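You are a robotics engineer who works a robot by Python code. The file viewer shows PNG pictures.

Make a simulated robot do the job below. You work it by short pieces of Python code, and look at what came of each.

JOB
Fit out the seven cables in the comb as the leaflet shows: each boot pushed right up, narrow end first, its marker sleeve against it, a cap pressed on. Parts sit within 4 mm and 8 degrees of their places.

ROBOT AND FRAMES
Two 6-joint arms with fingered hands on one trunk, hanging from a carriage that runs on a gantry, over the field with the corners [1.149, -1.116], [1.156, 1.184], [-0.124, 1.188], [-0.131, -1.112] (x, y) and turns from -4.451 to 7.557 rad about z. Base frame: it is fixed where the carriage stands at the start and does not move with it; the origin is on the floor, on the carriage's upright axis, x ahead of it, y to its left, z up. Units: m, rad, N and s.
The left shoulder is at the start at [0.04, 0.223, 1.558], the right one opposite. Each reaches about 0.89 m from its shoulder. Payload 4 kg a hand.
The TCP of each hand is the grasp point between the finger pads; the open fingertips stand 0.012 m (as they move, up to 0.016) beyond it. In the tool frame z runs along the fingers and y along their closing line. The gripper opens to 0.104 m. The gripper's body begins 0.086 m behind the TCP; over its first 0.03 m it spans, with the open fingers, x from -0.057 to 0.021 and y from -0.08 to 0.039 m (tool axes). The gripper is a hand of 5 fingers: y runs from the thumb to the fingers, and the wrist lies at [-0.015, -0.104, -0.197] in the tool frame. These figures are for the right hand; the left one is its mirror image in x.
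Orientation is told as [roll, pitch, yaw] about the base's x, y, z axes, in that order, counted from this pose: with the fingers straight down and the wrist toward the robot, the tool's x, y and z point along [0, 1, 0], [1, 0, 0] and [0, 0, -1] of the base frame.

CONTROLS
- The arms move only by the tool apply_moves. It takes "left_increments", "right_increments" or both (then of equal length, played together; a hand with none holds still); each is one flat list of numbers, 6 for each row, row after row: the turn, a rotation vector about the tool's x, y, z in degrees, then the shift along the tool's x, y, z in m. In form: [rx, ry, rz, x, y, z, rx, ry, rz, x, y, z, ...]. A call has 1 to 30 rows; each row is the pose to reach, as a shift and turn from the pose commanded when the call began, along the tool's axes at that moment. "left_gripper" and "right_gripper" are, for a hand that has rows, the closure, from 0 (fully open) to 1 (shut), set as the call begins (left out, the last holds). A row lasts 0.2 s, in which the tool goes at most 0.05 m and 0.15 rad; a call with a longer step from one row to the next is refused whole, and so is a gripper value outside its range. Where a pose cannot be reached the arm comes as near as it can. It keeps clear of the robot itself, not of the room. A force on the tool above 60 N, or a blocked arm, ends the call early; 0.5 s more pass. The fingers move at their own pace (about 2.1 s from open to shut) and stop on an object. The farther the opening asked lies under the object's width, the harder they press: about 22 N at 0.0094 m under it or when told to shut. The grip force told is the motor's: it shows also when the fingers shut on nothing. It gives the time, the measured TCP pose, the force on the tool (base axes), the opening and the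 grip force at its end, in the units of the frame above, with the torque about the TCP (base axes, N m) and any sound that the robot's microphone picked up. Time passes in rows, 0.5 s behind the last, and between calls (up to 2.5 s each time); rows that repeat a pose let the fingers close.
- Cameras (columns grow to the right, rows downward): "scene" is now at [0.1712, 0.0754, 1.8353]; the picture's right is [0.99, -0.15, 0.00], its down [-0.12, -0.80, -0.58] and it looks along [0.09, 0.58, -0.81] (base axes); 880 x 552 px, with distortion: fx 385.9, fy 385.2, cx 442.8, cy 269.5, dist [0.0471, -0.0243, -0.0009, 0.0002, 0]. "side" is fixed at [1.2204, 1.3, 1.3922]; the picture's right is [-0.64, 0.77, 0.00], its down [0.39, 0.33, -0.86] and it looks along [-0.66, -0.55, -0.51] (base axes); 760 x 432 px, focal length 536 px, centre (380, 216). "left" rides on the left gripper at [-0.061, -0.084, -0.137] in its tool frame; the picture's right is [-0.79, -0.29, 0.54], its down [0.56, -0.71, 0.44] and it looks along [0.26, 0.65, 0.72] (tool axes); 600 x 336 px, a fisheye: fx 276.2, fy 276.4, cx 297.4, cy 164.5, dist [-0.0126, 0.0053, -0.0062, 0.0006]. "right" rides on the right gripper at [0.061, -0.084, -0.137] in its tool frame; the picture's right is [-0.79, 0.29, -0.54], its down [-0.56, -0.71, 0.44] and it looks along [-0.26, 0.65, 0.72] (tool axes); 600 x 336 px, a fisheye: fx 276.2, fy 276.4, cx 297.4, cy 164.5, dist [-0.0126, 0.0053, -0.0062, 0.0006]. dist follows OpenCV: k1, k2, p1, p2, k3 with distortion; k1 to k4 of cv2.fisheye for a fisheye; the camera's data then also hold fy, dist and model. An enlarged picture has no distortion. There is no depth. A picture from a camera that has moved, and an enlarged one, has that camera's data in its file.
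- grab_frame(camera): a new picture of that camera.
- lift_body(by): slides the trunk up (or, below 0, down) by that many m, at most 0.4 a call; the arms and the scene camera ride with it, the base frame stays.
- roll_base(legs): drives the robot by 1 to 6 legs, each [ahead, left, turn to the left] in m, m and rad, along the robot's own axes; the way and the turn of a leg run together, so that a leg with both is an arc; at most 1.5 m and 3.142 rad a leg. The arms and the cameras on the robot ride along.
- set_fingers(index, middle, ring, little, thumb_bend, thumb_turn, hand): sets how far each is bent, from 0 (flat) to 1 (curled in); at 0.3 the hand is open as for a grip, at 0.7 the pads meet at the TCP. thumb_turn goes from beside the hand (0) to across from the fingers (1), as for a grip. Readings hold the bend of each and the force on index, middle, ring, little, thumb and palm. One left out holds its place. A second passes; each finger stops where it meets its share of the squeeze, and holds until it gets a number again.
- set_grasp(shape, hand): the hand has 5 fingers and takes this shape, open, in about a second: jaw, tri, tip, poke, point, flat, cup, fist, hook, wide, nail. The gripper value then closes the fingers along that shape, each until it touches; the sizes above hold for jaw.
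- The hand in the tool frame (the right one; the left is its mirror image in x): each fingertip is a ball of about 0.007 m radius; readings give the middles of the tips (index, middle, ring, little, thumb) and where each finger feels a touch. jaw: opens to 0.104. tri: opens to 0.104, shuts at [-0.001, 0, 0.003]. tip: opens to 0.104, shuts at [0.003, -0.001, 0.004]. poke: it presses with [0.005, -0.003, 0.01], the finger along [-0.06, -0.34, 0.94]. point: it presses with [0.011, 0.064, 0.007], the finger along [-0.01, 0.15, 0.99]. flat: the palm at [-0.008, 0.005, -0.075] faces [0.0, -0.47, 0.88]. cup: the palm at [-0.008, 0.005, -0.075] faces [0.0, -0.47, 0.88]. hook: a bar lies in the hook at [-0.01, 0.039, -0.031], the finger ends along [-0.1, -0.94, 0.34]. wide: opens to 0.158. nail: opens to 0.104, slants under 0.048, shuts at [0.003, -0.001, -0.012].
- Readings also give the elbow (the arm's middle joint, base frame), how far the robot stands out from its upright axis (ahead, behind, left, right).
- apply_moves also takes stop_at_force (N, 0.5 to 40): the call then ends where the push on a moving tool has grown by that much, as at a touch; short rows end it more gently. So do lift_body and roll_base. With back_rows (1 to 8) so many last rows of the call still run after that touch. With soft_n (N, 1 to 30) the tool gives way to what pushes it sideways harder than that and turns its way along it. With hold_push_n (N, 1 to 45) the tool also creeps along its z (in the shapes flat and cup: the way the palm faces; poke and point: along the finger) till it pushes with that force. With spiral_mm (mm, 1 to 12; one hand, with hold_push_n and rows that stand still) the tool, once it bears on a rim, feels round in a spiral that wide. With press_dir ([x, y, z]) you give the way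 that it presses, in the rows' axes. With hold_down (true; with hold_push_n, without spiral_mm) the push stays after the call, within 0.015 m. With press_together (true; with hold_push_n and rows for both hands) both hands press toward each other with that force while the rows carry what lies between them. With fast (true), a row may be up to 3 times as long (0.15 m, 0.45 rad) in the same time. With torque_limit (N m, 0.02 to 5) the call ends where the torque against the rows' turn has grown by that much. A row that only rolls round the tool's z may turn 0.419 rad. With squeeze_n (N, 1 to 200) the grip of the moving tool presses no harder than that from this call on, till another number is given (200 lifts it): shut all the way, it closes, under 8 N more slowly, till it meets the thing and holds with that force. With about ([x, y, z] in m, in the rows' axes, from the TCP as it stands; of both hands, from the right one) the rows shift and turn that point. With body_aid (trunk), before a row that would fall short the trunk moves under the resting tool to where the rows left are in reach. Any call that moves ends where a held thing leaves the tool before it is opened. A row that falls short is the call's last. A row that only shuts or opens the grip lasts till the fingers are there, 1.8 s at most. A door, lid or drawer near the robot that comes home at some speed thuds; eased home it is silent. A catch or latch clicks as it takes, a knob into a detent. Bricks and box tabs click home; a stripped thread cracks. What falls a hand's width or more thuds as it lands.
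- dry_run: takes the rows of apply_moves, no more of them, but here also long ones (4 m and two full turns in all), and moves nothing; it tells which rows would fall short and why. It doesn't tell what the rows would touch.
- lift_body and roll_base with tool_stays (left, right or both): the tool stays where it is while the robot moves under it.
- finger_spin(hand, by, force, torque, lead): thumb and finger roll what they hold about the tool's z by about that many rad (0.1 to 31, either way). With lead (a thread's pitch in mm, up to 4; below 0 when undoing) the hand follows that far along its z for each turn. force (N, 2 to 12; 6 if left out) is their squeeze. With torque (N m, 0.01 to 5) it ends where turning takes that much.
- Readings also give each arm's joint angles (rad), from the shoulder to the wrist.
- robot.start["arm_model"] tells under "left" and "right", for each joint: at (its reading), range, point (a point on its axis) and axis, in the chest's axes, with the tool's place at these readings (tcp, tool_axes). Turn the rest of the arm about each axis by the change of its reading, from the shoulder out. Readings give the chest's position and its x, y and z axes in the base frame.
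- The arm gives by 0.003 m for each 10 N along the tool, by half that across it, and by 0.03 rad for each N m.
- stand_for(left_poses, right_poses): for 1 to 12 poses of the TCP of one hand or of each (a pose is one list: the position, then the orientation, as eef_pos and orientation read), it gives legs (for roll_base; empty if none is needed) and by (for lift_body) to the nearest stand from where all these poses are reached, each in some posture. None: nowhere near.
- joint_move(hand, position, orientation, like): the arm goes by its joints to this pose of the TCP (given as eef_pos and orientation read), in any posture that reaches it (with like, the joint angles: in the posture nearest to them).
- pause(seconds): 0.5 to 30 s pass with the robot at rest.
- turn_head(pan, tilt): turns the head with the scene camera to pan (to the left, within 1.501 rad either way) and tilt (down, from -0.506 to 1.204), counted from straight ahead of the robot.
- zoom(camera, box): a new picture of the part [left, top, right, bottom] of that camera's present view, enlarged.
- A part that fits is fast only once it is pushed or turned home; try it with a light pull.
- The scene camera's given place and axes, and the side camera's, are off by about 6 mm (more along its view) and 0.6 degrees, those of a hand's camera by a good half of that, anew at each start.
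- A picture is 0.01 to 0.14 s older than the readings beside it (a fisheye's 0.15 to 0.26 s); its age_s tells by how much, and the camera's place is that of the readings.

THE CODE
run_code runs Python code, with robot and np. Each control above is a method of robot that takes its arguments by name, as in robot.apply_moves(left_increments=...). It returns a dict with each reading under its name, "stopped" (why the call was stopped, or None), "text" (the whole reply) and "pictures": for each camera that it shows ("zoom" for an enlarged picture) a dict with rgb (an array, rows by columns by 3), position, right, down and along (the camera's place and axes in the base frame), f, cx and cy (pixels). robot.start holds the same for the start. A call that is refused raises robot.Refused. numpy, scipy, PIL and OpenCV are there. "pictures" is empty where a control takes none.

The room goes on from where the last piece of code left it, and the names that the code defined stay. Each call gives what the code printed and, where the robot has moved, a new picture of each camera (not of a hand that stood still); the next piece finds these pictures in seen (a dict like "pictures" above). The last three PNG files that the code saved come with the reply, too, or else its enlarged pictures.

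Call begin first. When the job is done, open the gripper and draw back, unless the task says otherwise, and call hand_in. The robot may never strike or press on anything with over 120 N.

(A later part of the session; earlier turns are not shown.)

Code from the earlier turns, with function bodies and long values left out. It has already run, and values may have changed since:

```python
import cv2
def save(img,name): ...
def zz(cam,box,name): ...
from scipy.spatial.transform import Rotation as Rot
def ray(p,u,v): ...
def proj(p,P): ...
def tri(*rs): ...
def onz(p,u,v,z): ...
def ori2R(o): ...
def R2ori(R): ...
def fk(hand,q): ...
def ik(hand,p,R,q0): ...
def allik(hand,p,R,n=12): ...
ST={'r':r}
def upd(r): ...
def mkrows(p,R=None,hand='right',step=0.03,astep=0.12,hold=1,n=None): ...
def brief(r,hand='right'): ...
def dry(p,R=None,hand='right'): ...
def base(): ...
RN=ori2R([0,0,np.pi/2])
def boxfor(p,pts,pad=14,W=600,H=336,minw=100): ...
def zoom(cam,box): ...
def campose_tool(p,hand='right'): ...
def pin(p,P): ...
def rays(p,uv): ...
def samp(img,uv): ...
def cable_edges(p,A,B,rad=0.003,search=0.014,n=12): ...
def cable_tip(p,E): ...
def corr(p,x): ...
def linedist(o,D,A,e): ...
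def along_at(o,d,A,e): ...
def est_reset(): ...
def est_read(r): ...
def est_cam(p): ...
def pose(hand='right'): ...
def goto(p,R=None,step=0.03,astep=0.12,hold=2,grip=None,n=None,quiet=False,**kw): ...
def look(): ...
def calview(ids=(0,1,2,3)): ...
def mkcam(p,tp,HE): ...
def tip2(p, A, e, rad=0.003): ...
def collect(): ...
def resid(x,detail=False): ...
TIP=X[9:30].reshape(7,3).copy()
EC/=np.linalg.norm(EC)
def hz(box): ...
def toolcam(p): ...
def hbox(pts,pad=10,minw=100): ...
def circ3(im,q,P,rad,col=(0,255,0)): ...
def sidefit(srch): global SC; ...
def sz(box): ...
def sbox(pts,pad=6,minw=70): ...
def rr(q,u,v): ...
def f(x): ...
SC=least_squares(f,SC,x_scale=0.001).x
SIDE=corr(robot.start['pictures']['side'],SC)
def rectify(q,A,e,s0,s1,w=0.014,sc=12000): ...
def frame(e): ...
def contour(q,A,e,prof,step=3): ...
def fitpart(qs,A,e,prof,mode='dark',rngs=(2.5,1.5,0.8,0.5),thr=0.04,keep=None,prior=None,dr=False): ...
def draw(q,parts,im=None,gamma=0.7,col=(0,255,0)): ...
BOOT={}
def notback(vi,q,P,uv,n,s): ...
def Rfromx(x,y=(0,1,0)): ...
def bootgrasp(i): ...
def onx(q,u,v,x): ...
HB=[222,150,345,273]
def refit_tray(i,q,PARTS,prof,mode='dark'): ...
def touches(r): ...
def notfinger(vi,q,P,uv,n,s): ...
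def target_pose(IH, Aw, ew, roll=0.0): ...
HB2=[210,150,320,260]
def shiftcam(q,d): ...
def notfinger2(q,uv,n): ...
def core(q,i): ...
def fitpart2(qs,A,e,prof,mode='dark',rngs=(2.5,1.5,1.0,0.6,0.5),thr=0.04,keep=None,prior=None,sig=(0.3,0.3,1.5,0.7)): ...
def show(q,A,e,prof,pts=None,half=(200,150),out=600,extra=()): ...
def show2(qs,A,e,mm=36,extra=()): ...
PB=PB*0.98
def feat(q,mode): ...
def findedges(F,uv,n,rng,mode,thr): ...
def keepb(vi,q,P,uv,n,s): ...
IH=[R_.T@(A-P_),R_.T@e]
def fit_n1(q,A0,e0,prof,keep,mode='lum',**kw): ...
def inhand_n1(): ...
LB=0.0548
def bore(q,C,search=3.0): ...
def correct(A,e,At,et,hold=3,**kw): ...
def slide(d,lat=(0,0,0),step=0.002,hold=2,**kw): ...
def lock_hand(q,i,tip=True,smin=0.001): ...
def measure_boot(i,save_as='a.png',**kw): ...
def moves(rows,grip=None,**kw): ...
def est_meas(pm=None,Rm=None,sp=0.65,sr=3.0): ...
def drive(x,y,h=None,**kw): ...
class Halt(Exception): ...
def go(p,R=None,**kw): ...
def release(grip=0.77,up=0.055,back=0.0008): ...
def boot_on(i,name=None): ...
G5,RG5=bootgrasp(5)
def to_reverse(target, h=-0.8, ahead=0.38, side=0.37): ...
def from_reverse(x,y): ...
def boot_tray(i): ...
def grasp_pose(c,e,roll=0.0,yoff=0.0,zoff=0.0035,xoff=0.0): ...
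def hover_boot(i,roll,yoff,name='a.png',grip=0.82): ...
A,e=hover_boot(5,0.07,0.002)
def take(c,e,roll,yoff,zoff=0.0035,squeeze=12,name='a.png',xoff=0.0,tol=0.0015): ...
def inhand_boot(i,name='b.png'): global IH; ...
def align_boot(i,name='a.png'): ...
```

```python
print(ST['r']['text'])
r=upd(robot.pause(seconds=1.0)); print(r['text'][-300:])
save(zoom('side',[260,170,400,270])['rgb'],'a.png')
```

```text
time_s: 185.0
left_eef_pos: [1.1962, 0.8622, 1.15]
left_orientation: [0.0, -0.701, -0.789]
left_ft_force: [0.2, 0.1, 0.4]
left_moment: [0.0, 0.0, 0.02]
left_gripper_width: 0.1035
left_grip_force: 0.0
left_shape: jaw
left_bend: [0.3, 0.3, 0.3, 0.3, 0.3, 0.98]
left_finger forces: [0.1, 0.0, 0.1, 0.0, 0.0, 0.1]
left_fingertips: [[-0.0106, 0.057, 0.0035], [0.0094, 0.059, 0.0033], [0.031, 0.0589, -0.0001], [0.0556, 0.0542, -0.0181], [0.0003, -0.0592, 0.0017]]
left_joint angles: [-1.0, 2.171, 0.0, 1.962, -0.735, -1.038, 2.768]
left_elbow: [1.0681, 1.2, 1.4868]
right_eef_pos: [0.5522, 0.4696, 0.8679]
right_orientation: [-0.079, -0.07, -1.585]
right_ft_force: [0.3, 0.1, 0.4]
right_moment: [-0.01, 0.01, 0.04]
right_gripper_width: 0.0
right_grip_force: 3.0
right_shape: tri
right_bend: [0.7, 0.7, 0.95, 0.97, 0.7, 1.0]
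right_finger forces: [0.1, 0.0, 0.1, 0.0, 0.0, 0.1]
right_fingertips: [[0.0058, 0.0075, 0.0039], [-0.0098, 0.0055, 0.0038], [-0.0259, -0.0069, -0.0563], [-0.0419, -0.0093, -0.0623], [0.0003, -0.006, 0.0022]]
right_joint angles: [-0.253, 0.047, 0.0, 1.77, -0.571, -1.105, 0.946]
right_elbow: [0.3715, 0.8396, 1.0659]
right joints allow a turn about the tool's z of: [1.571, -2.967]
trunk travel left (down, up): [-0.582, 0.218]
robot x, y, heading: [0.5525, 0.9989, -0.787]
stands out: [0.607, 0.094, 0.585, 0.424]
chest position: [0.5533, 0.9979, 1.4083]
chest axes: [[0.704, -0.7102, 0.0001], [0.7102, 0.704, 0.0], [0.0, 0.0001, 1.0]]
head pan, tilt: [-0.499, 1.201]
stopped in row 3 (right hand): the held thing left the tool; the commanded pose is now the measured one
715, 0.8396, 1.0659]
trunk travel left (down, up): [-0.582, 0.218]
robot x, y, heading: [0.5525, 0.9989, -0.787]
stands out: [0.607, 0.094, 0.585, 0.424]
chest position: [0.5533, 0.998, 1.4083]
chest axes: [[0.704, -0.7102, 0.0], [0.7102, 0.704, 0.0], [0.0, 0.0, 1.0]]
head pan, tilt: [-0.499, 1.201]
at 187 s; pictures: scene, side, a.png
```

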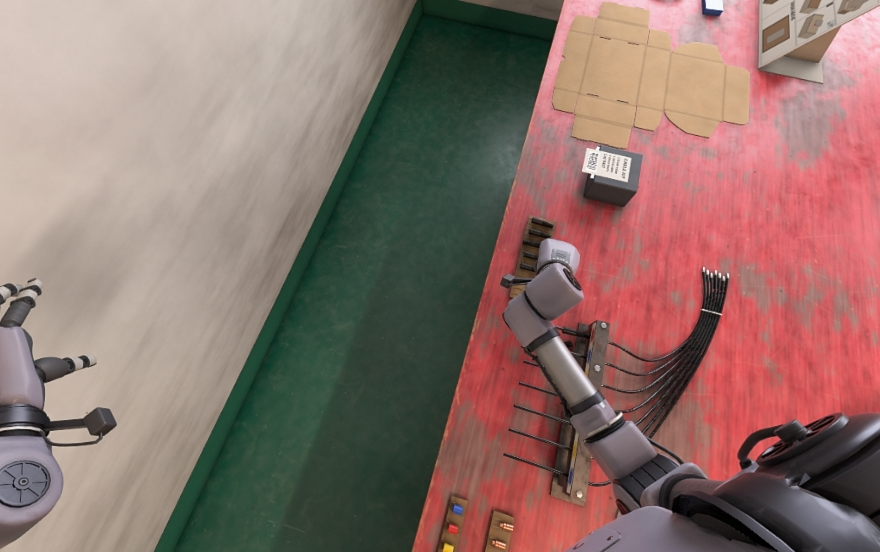

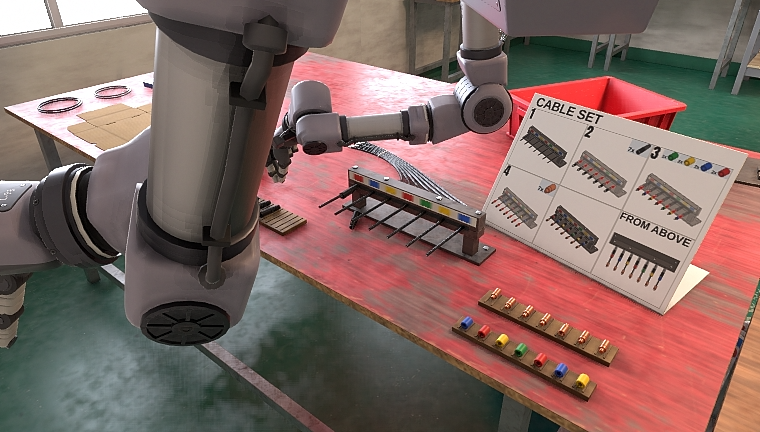

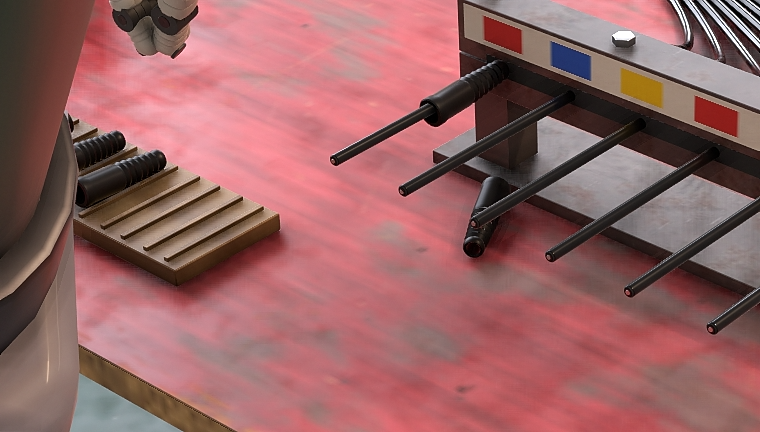

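```python
r=moves([[0]*6]*2,grip=0.8)
from_reverse(0.19,0.10)
go([0.56,0.60,0.89],RN,hold=3)
qs=sz([315,185,395,245]); 
W=onz(qs,*pin(qs,onz(corr(zoom('side',[260,170,400,270]),SC),495,187,0.7675))[0][0],0.7675)
z_=corr(zoom('side',[260,170,400,270]),SC); W=onz(z_,495,187,0.7675); N=onz(z_,473,246,0.7655); print(W,N,np.linalg.norm(W-N))
qh=hz(hbox([W,N],pad=25))
A,e,info=fitpart2([qh,qs],N,W-N,PB,mode='dark',rngs=(4,2.5,1.5,1.0,0.6)); print(A,e,A+e*LB,info)
save(draw(qh,[(A,e,PB)]),'a.png'); save(draw(qs,[(A,e,PB)]),'b.png')
```

```text
base [0.4177, 0.5023, -0.793] stop None
base [0.4213, 0.5028, 1.571] stop None
base [0.1887, 0.1046, 1.574] stop None
t 204.0 p [0.5605, 0.6001, 0.89] o [-0.001, 0.003, 1.568] F [-0.13, 0.53, -0.4] w 0.0218 g 0.0 ff [0.0, 0.0, 0.0, 0.0, 0.0, 0.0] stop None
[0.4368 0.5825 0.7675] [0.4845 0.6106 0.7655] 0.05547090736967439
[0.4868 0.614  0.769 ] [-0.8684 -0.4902  0.0748] [0.4392 0.5871 0.7731] {'n': [361, 265], 'med': [0.103, 0.073], 'nu': [[-0.39, -0.08, 0.0, 0.14], [-0.24, 0.33, -4.82, 0.41]], 'sd': [0.04, 0.03, 0.07, 3.02, 1.04]}
at 204 s; pictures: scene, right, left, side, a.png, b.png
```

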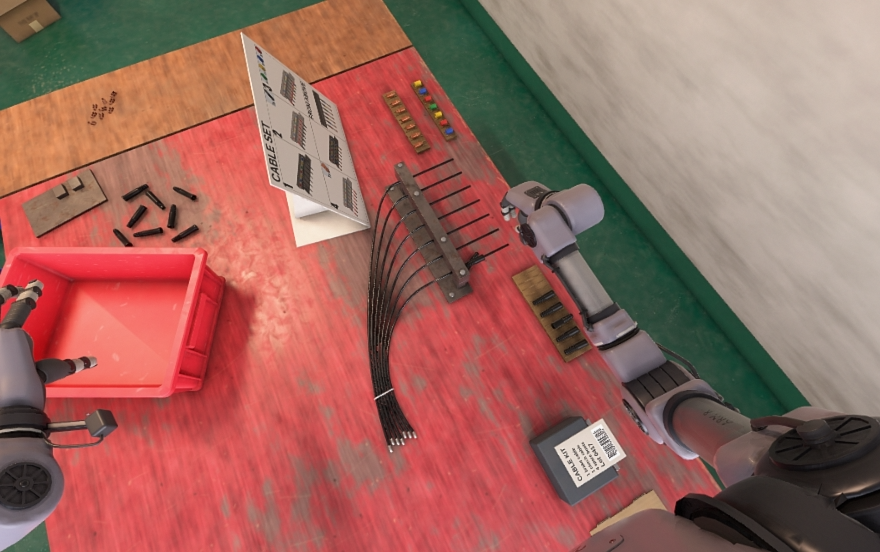

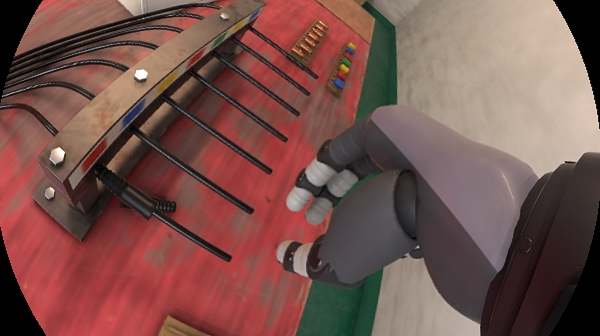

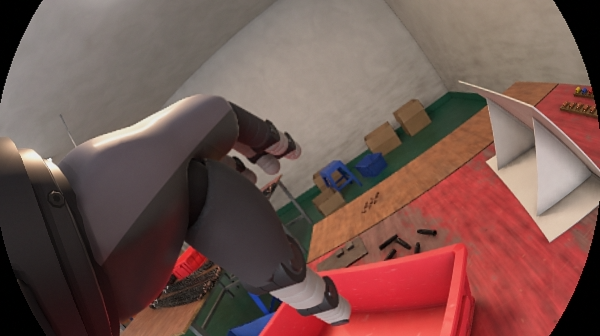

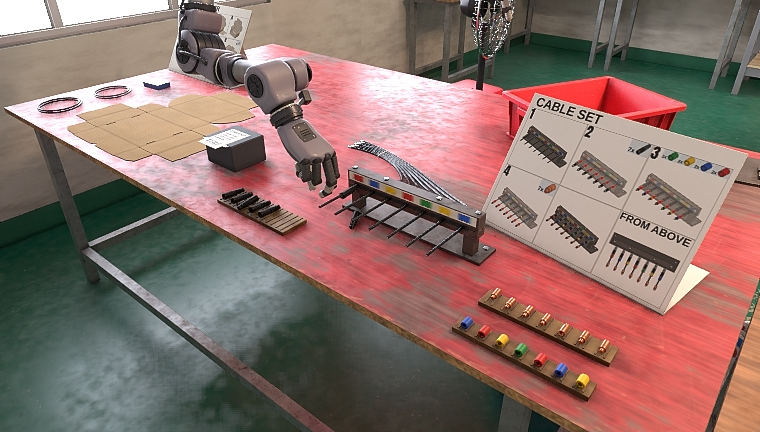

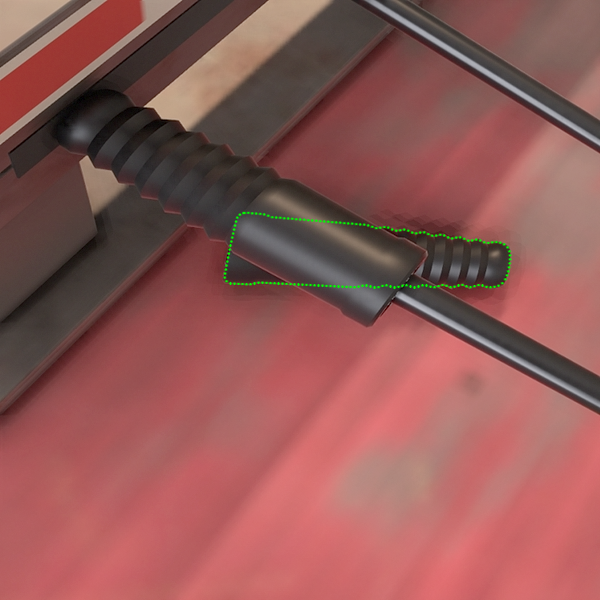

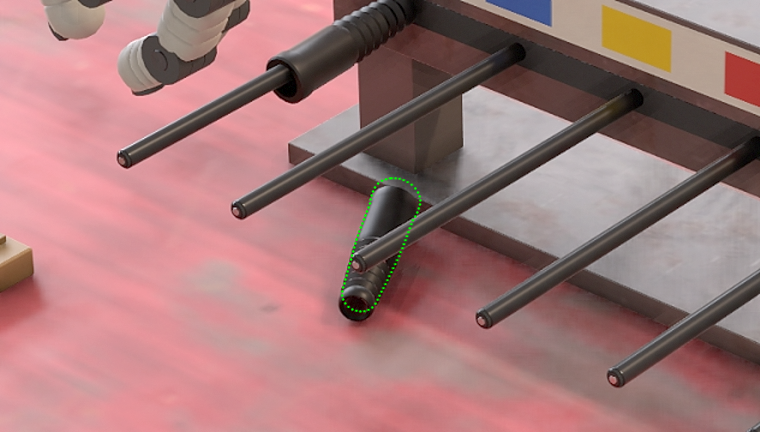

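```python
FB=(A.copy(),e.copy())
go([0.58,0.47,0.90],ori2R([0,0,np.pi/2+0.8]),hold=3)
P_,R_=pose(); ims=[]; FG={}
for b in (0.0,0.1,0.2,0.3):
    r=upd(robot.set_fingers(index=b,middle=b,ring=b,little=b,thumb_bend=0.0,thumb_turn=0.3,hand='right')); r=upd(robot.pause(seconds=0.6))
    print(b,r['right_fingertips'],r['right_bend']); FG[b]=np.array(r['right_fingertips'])
    q=sz(sbox([P_+R_@[0,0.12,0.02],P_+R_@[0,-0.06,-0.11]],minw=70))
    # view in the tool's y-z plane through the middle finger
    yy,zz_=np.meshgrid(np.arange(-0.07,0.13,0.0003),np.arange(-0.12,0.03,0.0003)); Pw=P_+np.stack([np.full_like(yy,-0.010),yy,zz_],-1)@R_.T
    im=np.clip(samp(q['rgb'],pin(q,Pw.reshape(-1,3))[0].reshape(*yy.shape,2)),0,255).astype(np.uint8).copy()
    for y in np.arange(-0.06,0.13,0.02): cv2.line(im,(int((y+0.07)/0.0003),0),(int((y+0.07)/0.0003),499),(0,255,0) if abs(y)<1e-6 else (120,200,255),1)
    for z in np.arange(-0.12,0.03,0.02): cv2.line(im,(0,int((z+0.12)/0.0003)),(666,int((z+0.12)/0.0003)),(0,255,0) if abs(z)<1e-6 else (120,200,255),1)
    ims.append(im)
save(np.vstack([np.hstack(ims[:2]),np.hstack(ims[2:])]),'a.png')
```

```text
t 206.1 p [0.5792, 0.4687, 0.8993] o [-0.002, -0.005, 2.376] F [-0.31, -0.28, 0.0] w 0.0218 g 0.1 ff [0.0, 0.0, 0.0, 0.0, 0.0, 0.0] stop None
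0.0 [[0.0105, 0.0593, 0.0015], [-0.0095, 0.0569, 0.0071], [-0.027, -0.0007, -0.0346], [-0.0436, -0.0047, -0.0449], [0.0356, -0.0731, -0.0086]] [0.31, 0.31, 0.83, 0.85, 0.2, 0.75]
0.1 [[0.0115, 0.0649, -0.0002], [-0.0106, 0.0921, -0.0073], [-0.0276, 0.0196, -0.0155], [-0.0455, 0.0116, -0.0287], [0.0759, -0.0722, -0.036]] [0.25, 0.1, 0.7, 0.73, 0.0, 0.43]
0.2 [[0.0124, 0.0702, -0.0017], [-0.0097, 0.0759, 0.0], [-0.0299, 0.0418, -0.0084], [-0.0493, 0.0269, -0.0216], [0.0907, -0.0644, -0.0519]] [0.21, 0.2, 0.45, 0.58, 0.0, 0.29]
0.3 [[0.0107, 0.0579, 0.0025], [-0.0102, 0.059, 0.0045], [-0.0302, 0.0482, -0.0009], [-0.0482, 0.0261, -0.0156], [0.0907, -0.0644, -0.0519]] [0.3, 0.3, 0.4, 0.58, 0.0, 0.29]
at 214 s; pictures: scene, right, side, a.png
```

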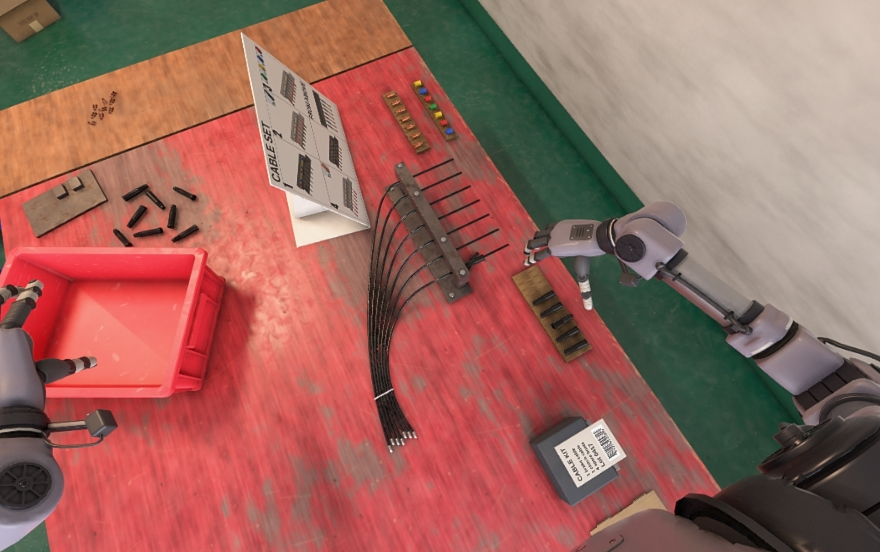

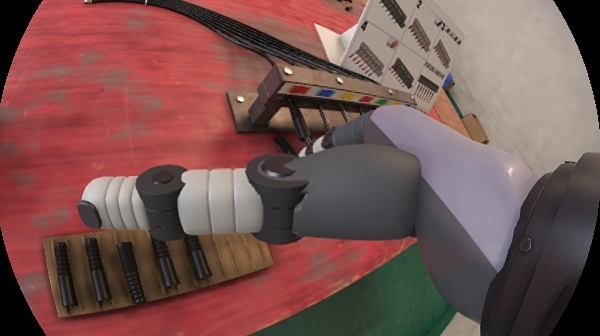

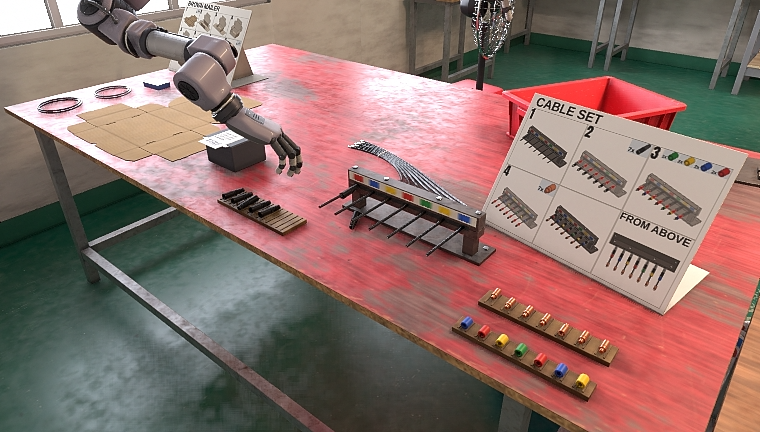

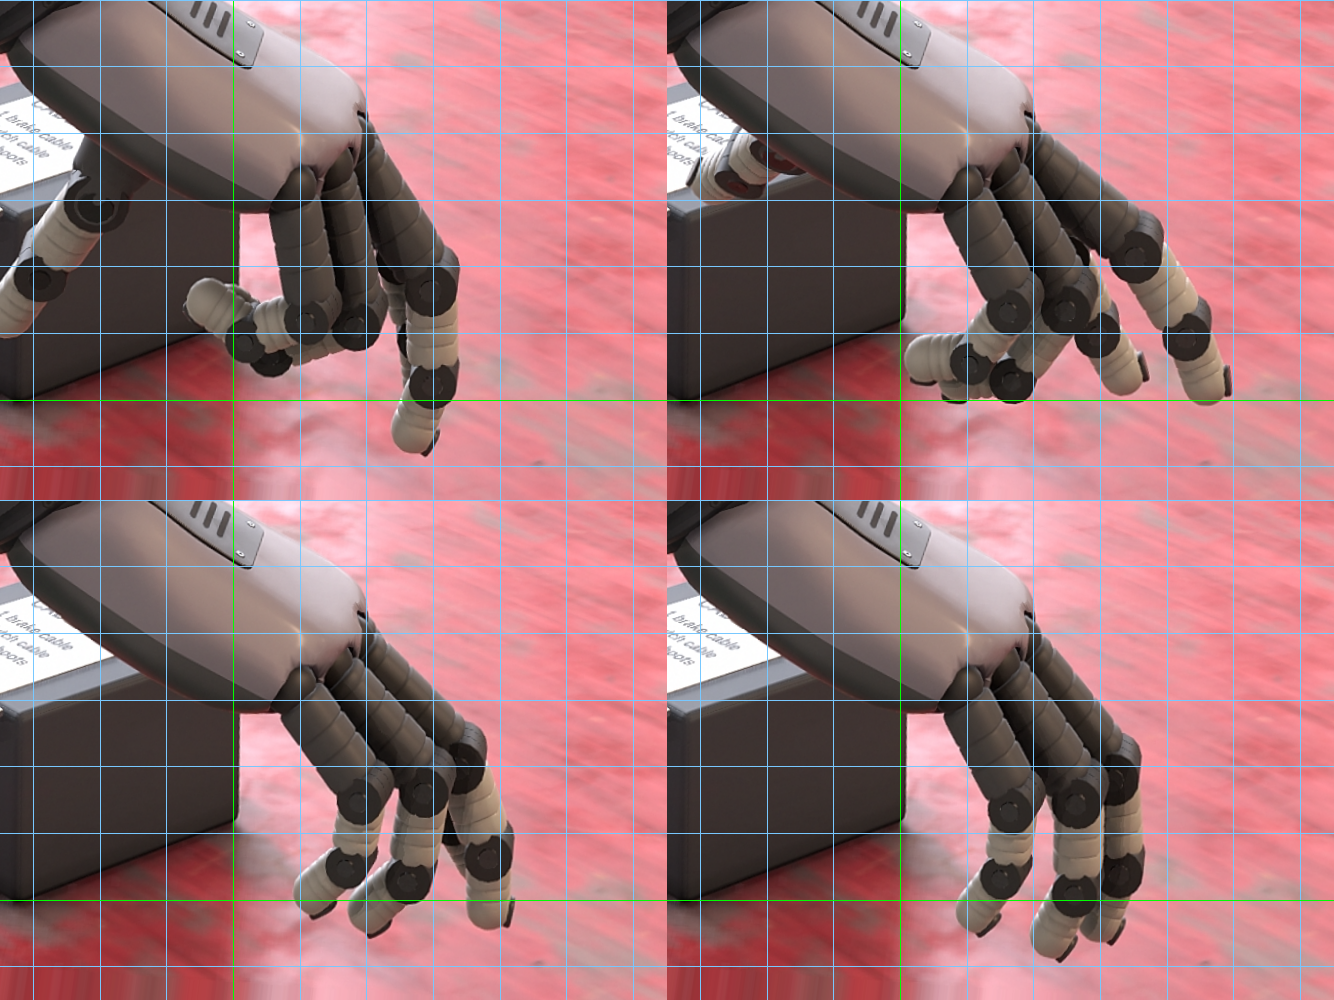

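```python
r=upd(robot.set_grasp(shape='jaw',hand='right')); r=moves([[0]*6]*6,grip=0.0,squeeze_n=200); print(r['right_fingertips'],r['right_bend'])
Pt=np.array([0.58,0.47,0.93]); v=Pt+[-0.02,0.02,0.03]-SIDE['position']; v/=np.linalg.norm(v)
y=np.cross([0,0,-1],v); y/=np.linalg.norm(y); R=np.c_[v,y,np.cross(v,y)]; print(R,R2ori(R))
go(Pt,R,hold=3); look()
P_,R_=pose()
q=sz(sbox([P_+R_@[0,0.10,0.02],P_+R_@[0,-0.08,-0.13],P_+R_@[0,0.10,-0.13],P_+R_@[0,-0.08,0.02]],minw=70))
RES=0.00025; YG=np.arange(-0.08,0.10,RES); ZG=np.arange(-0.13,0.02,RES)
yy,zz_=np.meshgrid(YG,ZG); Pw=P_+np.stack([np.full_like(yy,-0.015),yy,zz_],-1)@R_.T
HIM=np.clip(samp(q['rgb'],pin(q,Pw.reshape(-1,3))[0].reshape(*yy.shape,2)),0,255).astype(np.uint8); im=HIM.copy()
for y in np.arange(-0.08,0.10,0.02): cv2.line(im,(int((y+0.08)/RES),0),(int((y+0.08)/RES),599),(0,255,0) if abs(y)<1e-6 else (120,200,255),1)
for z in np.arange(-0.12,0.03,0.02): cv2.line(im,(0,int((z+0.13)/RES)),(719,int((z+0.13)/RES)),(0,255,0) if abs(z)<1e-6 else (120,200,255),1)
for f_ in r['right_fingertips']: cv2.circle(im,(int((f_[1]+0.08)/RES),int((f_[2]+0.13)/RES)),28,(255,255,0),1)
save(im,'a.png')
```

```text
[[0.0107, 0.0579, 0.0025], [-0.0102, 0.059, 0.0045], [-0.0305, 0.0595, -0.0002], [-0.0546, 0.0535, -0.0175], [0.0008, -0.0592, 0.0012]] [0.3, 0.3, 0.3, 0.32, 0.35, 0.98]
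[[-0.5742 -0.7844  0.2343]
 [-0.7263  0.6202  0.2964]
 [-0.3778  0.     -0.9259]] [-0.3875  0.      2.4726]
t 217.4 p [0.5815, 0.4693, 0.9316] o [-0.388, 0.002, 2.47] F [0.12, 0.01, 0.11] w 0.0963 g 0.1 ff [0.1, 0.1, 0.1, 0.0, 0.1, 0.0] stop None
at 217 s; pictures: scene, right, side, a.png
```

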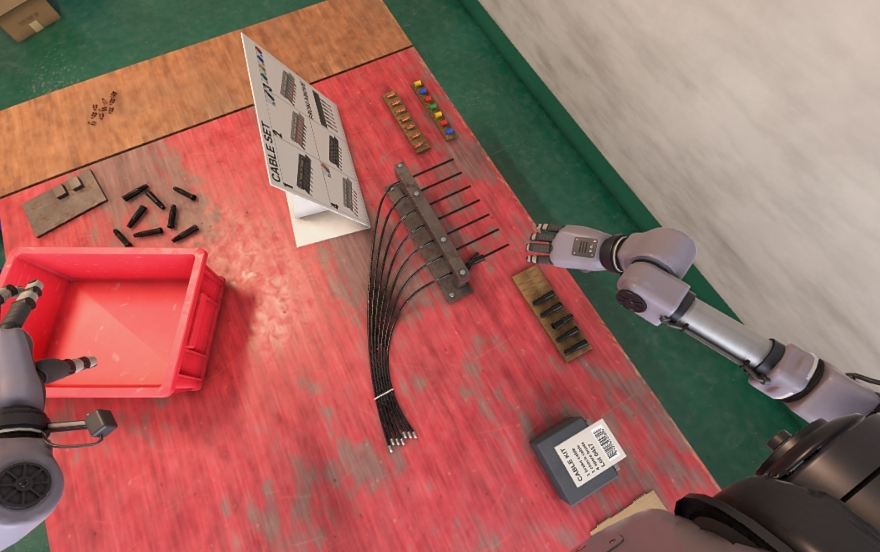

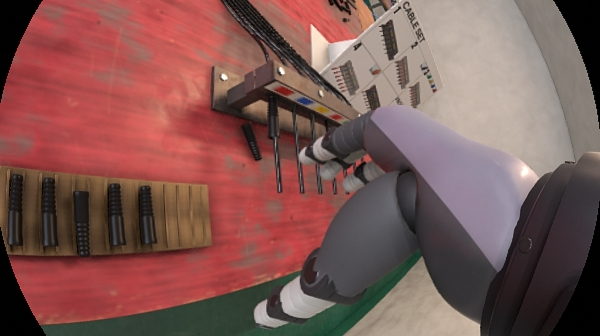

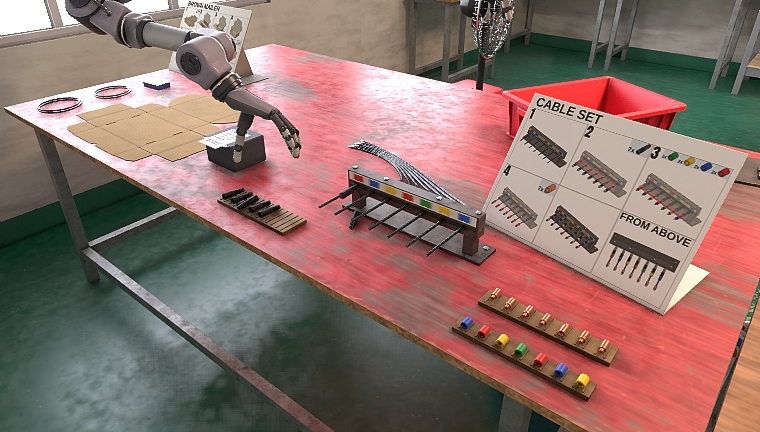

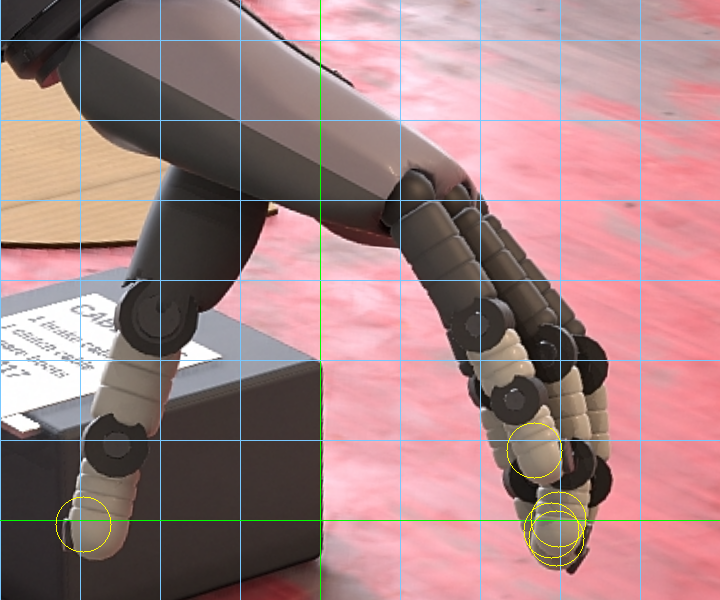

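```python
YG=np.arange(-0.10,0.13,0.0004); ZG=np.arange(-0.14,0.02,0.0004); RES=0.0004
def silh():
    P_,R_=pose()
    q=sz(sbox([P_+R_@[0,0.12,0.01],P_+R_@[0,-0.09,-0.13],P_+R_@[0,0.12,-0.13],P_+R_@[0,-0.09,0.01]],minw=70))
    yy,zz_=np.meshgrid(YG,ZG); Pw=P_+np.stack([np.full_like(yy,-0.015),yy,zz_],-1)@R_.T
    return np.clip(samp(q['rgb'],pin(q,Pw.reshape(-1,3))[0].reshape(*yy.shape,2)),0,255).astype(np.uint8)
def grid(im,tips):
    im=im.copy()
    for y in np.arange(-0.10,0.13,0.02): cv2.line(im,(int((y-YG[0])/RES),0),(int((y-YG[0])/RES),999),(0,255,0) if abs(y)<1e-6 else (120,200,255),1)
    for z in np.arange(-0.14,0.03,0.02): cv2.line(im,(0,int((z-ZG[0])/RES)),(999,int((z-ZG[0])/RES)),(0,255,0) if abs(z)<1e-6 else (120,200,255),1)
    for f_ in tips: cv2.circle(im,(int((f_[1]-YG[0])/RES),int((f_[2]-ZG[0])/RES)),int(0.007/RES),(255,255,0),1)
    return im
SIL={}
for sh in ('wide','cup','flat'):
    r=upd(robot.set_grasp(shape=sh,hand='right')); r=upd(robot.pause(seconds=1.5)); SIL[sh]=(silh(),np.array(r['right_fingertips'])); print(sh,r['right_fingertips'],r['right_bend'])
save(np.hstack([grid(*SIL[k]) for k in SIL]),'a.png')
```

```text
wide [[0.0128, 0.0852, -0.0175], [-0.0103, 0.0859, -0.016], [-0.034, 0.086, -0.0204], [-0.06, 0.0787, -0.0406], [0.0002, -0.0846, -0.014]] [0.12, 0.14, 0.1, 0.0, 0.0, 0.96]
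cup [[0.0158, 0.0988, -0.0274], [-0.0096, 0.1105, -0.0241], [-0.0349, 0.099, -0.0249], [-0.06, 0.0787, -0.0406], [0.0535, 0.0404, -0.035]] [0.0, 0.0, 0.0, 0.0, 0.77, 0.25]
flat [[0.0147, 0.0961, -0.0254], [-0.0104, 0.1002, -0.0117], [-0.0352, 0.0941, -0.0207], [-0.0589, 0.0746, -0.0362], [0.0403, 0.056, -0.047]] [0.0, 0.03, 0.01, 0.0, 0.7, 0.0]
at 227 s; pictures: scene, side, a.png
```

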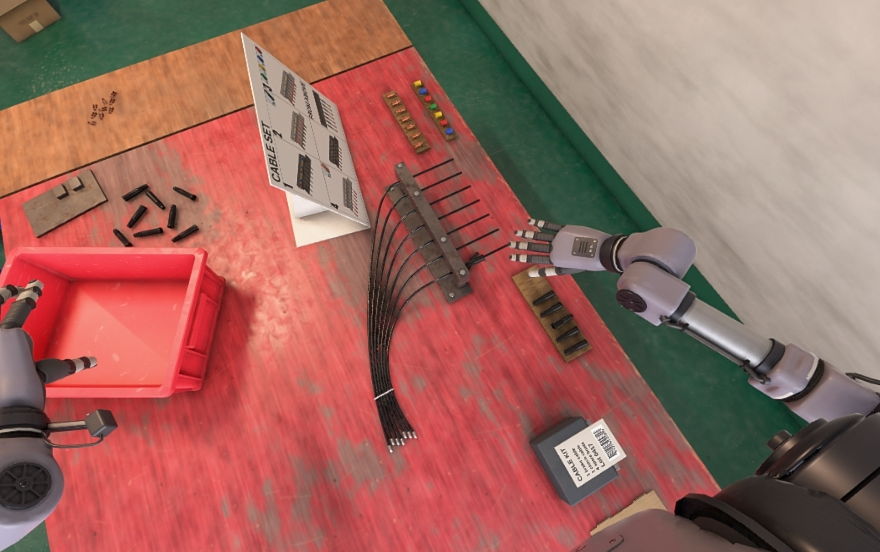

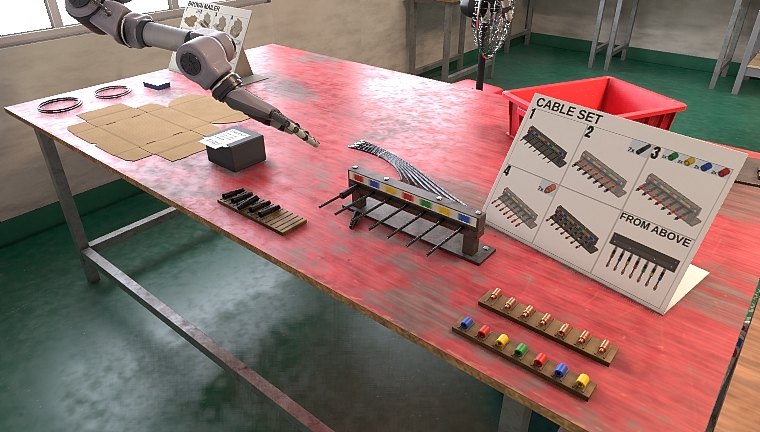

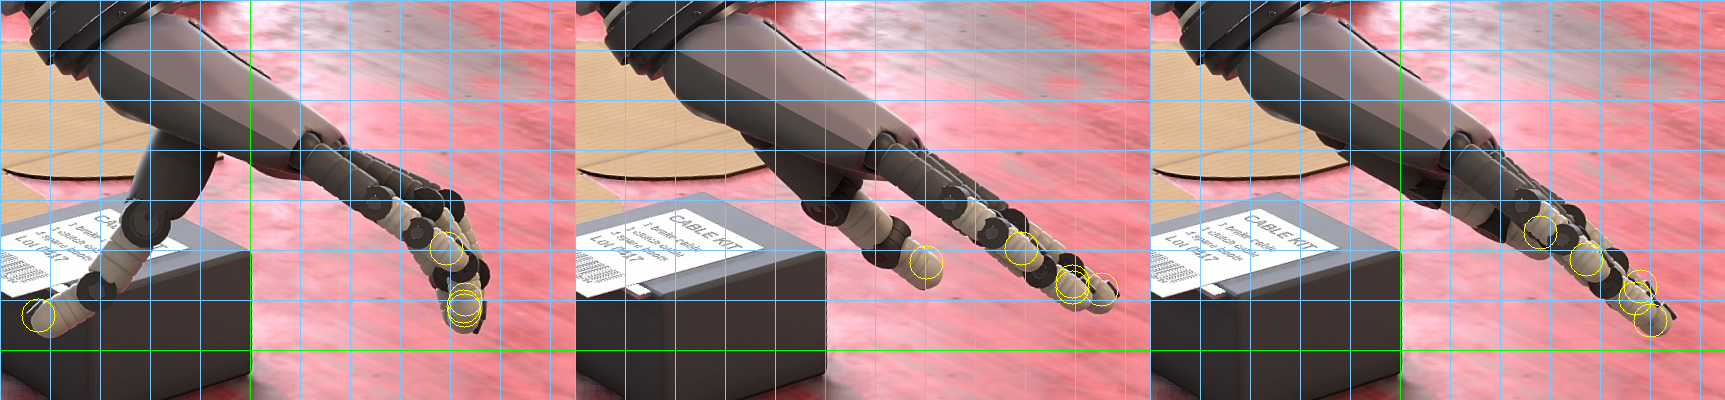

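```python
r=upd(robot.set_grasp(shape='wide',hand='right')); r=upd(robot.pause(seconds=1.5)); print(r['right_fingertips'],r['right_bend'])
for k in range(2):
    r=upd(robot.set_fingers(thumb_bend=0.1,thumb_turn=0.0,hand='right')); r=upd(robot.pause(seconds=1.0)); print(r['right_fingertips'],r['right_bend'])
HOOK=(silh(),np.array(r['right_fingertips']))
save(cv2.resize(grid(*HOOK),None,fx=2,fy=2),'a.png')
```

```text
[[0.014, 0.085, -0.0169], [-0.01, 0.0862, -0.016], [-0.0339, 0.0861, -0.02], [-0.0601, 0.0779, -0.0403], [0.0016, -0.0851, -0.0145]] [0.12, 0.14, 0.1, 0.0, 0.0, 0.96]
[[0.014, 0.085, -0.0169], [-0.01, 0.0862, -0.016], [-0.0339, 0.0861, -0.02], [-0.0601, 0.0779, -0.0403], [0.0854, -0.0626, -0.0405]] [0.12, 0.14, 0.1, 0.0, 0.19, 0.36]
[[0.014, 0.085, -0.0169], [-0.01, 0.0862, -0.016], [-0.0339, 0.0861, -0.02], [-0.0601, 0.0779, -0.0403], [0.107, -0.0439, -0.0878]] [0.12, 0.14, 0.1, 0.0, 0.0, 0.0]
at 234 s; pictures: scene, right, side, a.png
```

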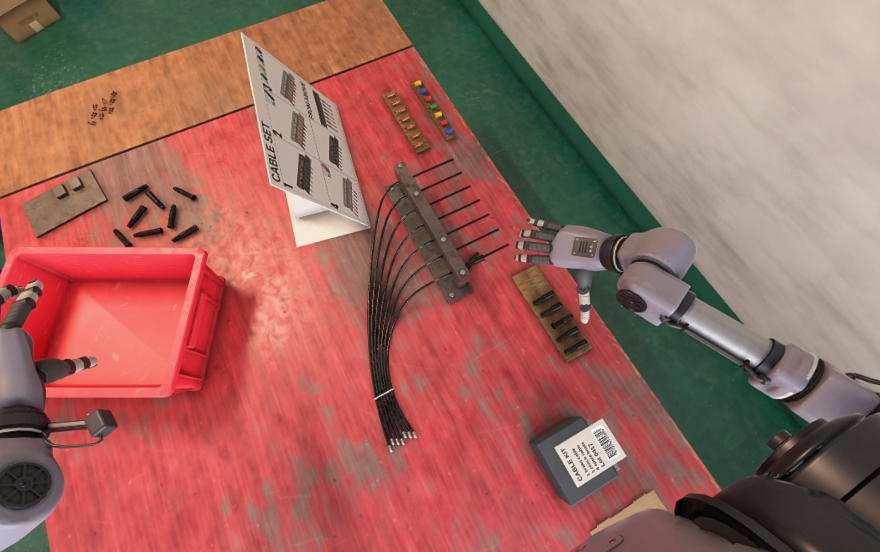

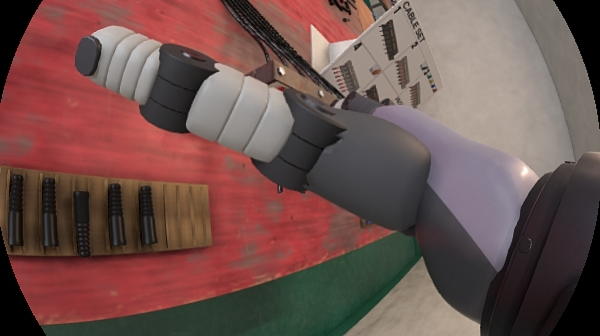

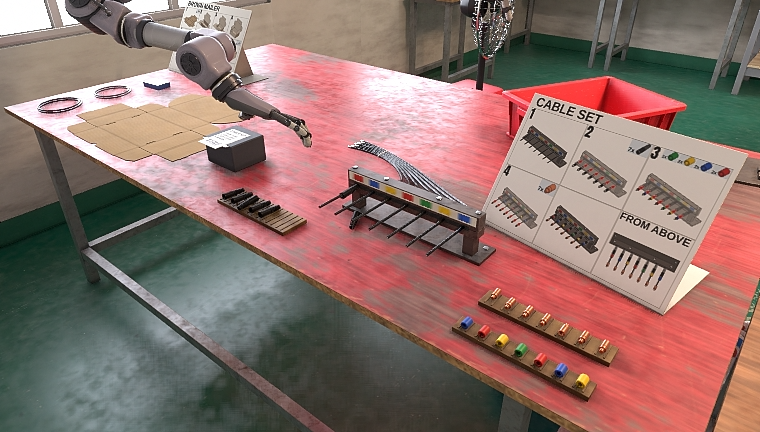

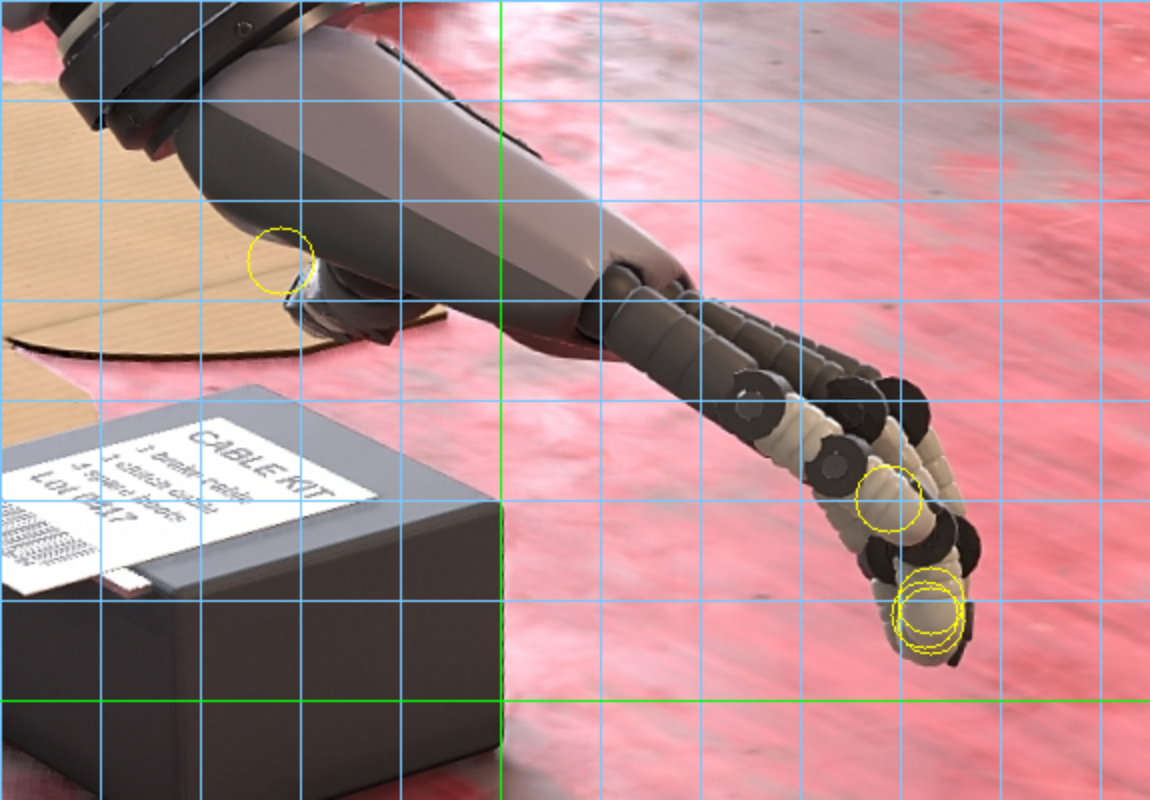

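```python
RH=ori2R([0,-0.245,np.pi/2]); BI=np.array([0.0135,0.085,-0.0169])
def hp(x,y,z): return np.array([x,y,z])-RH@BI
print(RH, hp(0.57,0.6285,0.769))
go([0.58,0.52,0.90],RH,hold=1)
drive(0.19,0.02)
go(hp(0.575,0.6285,0.86),RH,hold=2); look()
go(hp(0.575,0.6285,0.785),RH,step=0.015,hold=2,stop_at_force=6); look()
r=goto(hp(0.575,0.6285,0.764),RH,step=0.0015,hold=2,stop_at_force=5); print(touches(r)); P_,R_=pose(); print('balls',np.array(r['right_fingertips'])@R_.T+P_)
save(sz([270,170,400,260])['rgb'],'a.png')
```

```text
[[-1.      0.      0.    ]
 [ 0.      0.9701  0.2426]
 [ 0.      0.2426 -0.9701]] [0.5835 0.5501 0.732 ]
t 235.8 p [0.5812, 0.5198, 0.8997] o [0.002, -0.244, 1.568] F [-0.7, 0.5, 0.4] w 0.1589 g 0.0 ff [0.0, 0.1, 0.1, 0.1, 0.1, 0.0] stop None
base [0.1898, 0.0152, 1.576] stop None
t 238.9 p [0.5888, 0.5511, 0.8226] o [0.002, -0.244, 1.57] F [0.25, 0.19, -0.44] w 0.1589 g 0.0 ff [0.0, 0.0, 0.1, 0.0, 0.1, 0.1] stop None
t 242.5 p [0.5877, 0.5503, 0.7496] o [0.002, -0.244, 1.57] F [0.1, 0.26, -0.16] w 0.1589 g 0.0 ff [0.1, 0.0, 0.0, 0.1, 0.1, 0.0] stop None
t 246.1 p [0.5884, 0.5508, 0.7281] o [-0.002, -0.251, 1.571] F [-0.2, -1.03, 2.09] w 0.1592 g 1.1 ff [0.9, 1.4, 0.1, 0.1, 0.1, 0.0] stop None
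[[0.0142, 0.0848, -0.01], [-0.0102, 0.0851, -0.0108], None, None, None]
balls [[0.5745 0.6286 0.7643]
 [0.5985 0.6302 0.7646]
 [0.6224 0.6289 0.7675]
 [0.6486 0.6161 0.7852]
 [0.4815 0.4864 0.8017]]
at 246 s; pictures: scene, right, left, side, a.png
```

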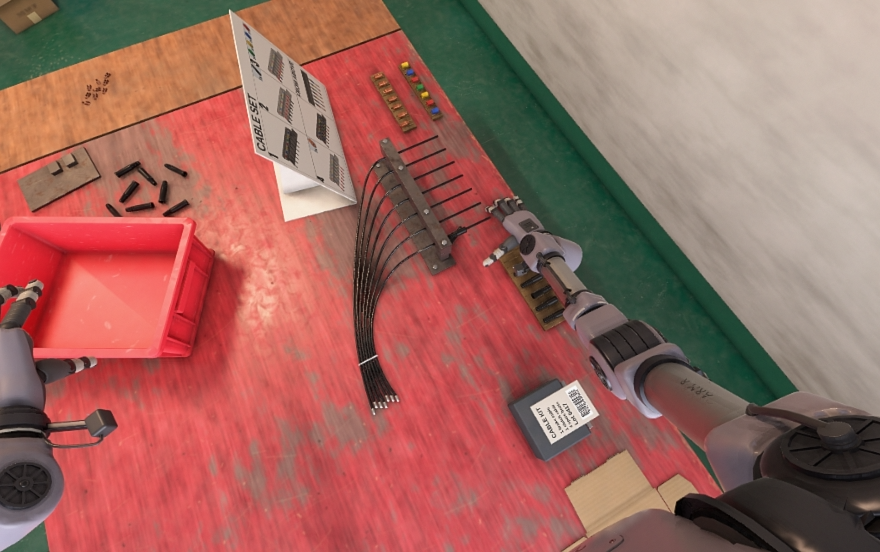

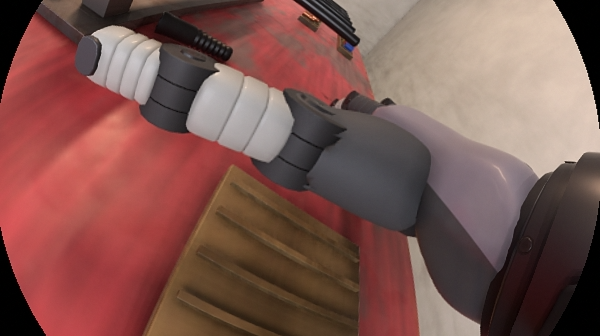

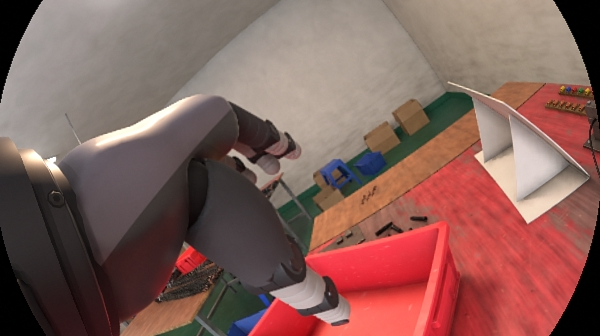

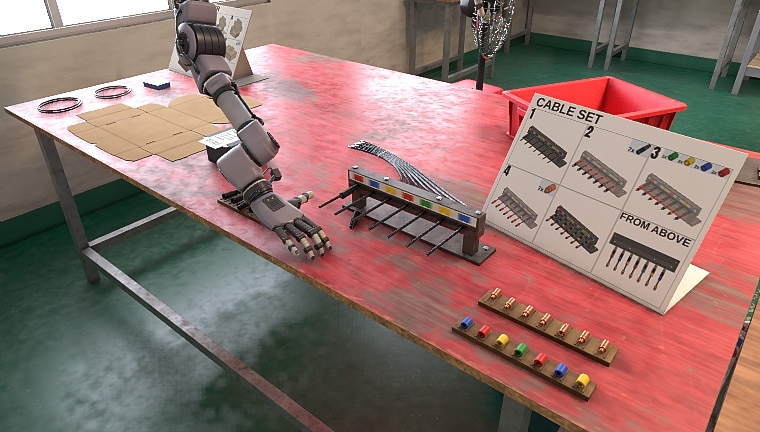

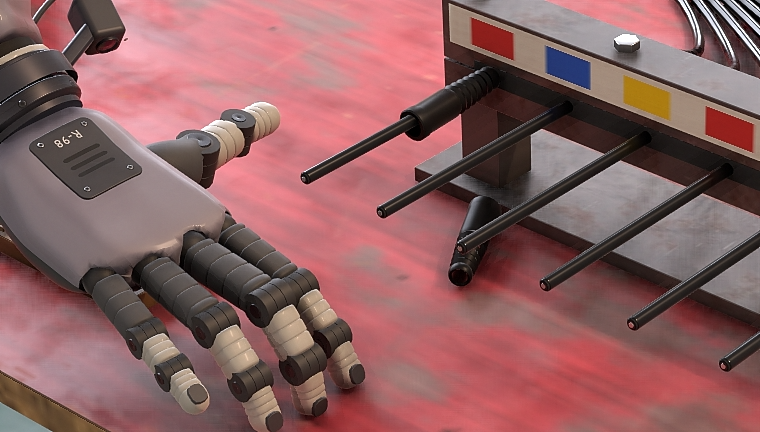

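```python
ZB=0.7667
go(hp(0.575,0.6285,ZB),RH,hold=2)
def floorboot(qs_,A0,e0,zn=0.7648,rngs=(4,2.5,1.5,1.0,0.6),name='a.png',mode='dark'):
    A,e,info=fitpart2(qs_,A0,e0,PB,mode=mode,rngs=rngs,sig=(0.3,0.3,0.7,0.3),prior=lambda A,e:np.r_[(A-A0)[:2]/0.02,(A[2]-zn)/0.001,(e[2]-0.04)/0.004])
    print('nose',A,'rear',A+e*LB,'dir',np.degrees(np.arctan2(-e[1],-e[0])),info['n'],info['med'])
    if name: save(show2(qs_,A,e,mm=50),name)
    return A,e
qh2=hz(hbox([FB[0],FB[0]+FB[1]*LB],pad=15)); qs=sz([315,185,395,245])
FB=floorboot([qh2,qs],np.array([0.486,0.612,0.7655]),np.array([-0.868,-0.49,0.04]))
```

```text
t 246.8 p [0.589, 0.5497, 0.7286] o [0.0, -0.247, 1.569] F [-0.15, 0.16, 0.89] w 0.1592 g 0.6 ff [0.3, 0.5, 0.1, 0.0, 0.0, 0.1] stop None
nose [0.4876 0.6136 0.7669] rear [0.44   0.5868 0.7709] dir 29.420793618430967 [287, 271] [0.106, 0.092]
at 247 s; pictures: scene, side, a.png
```

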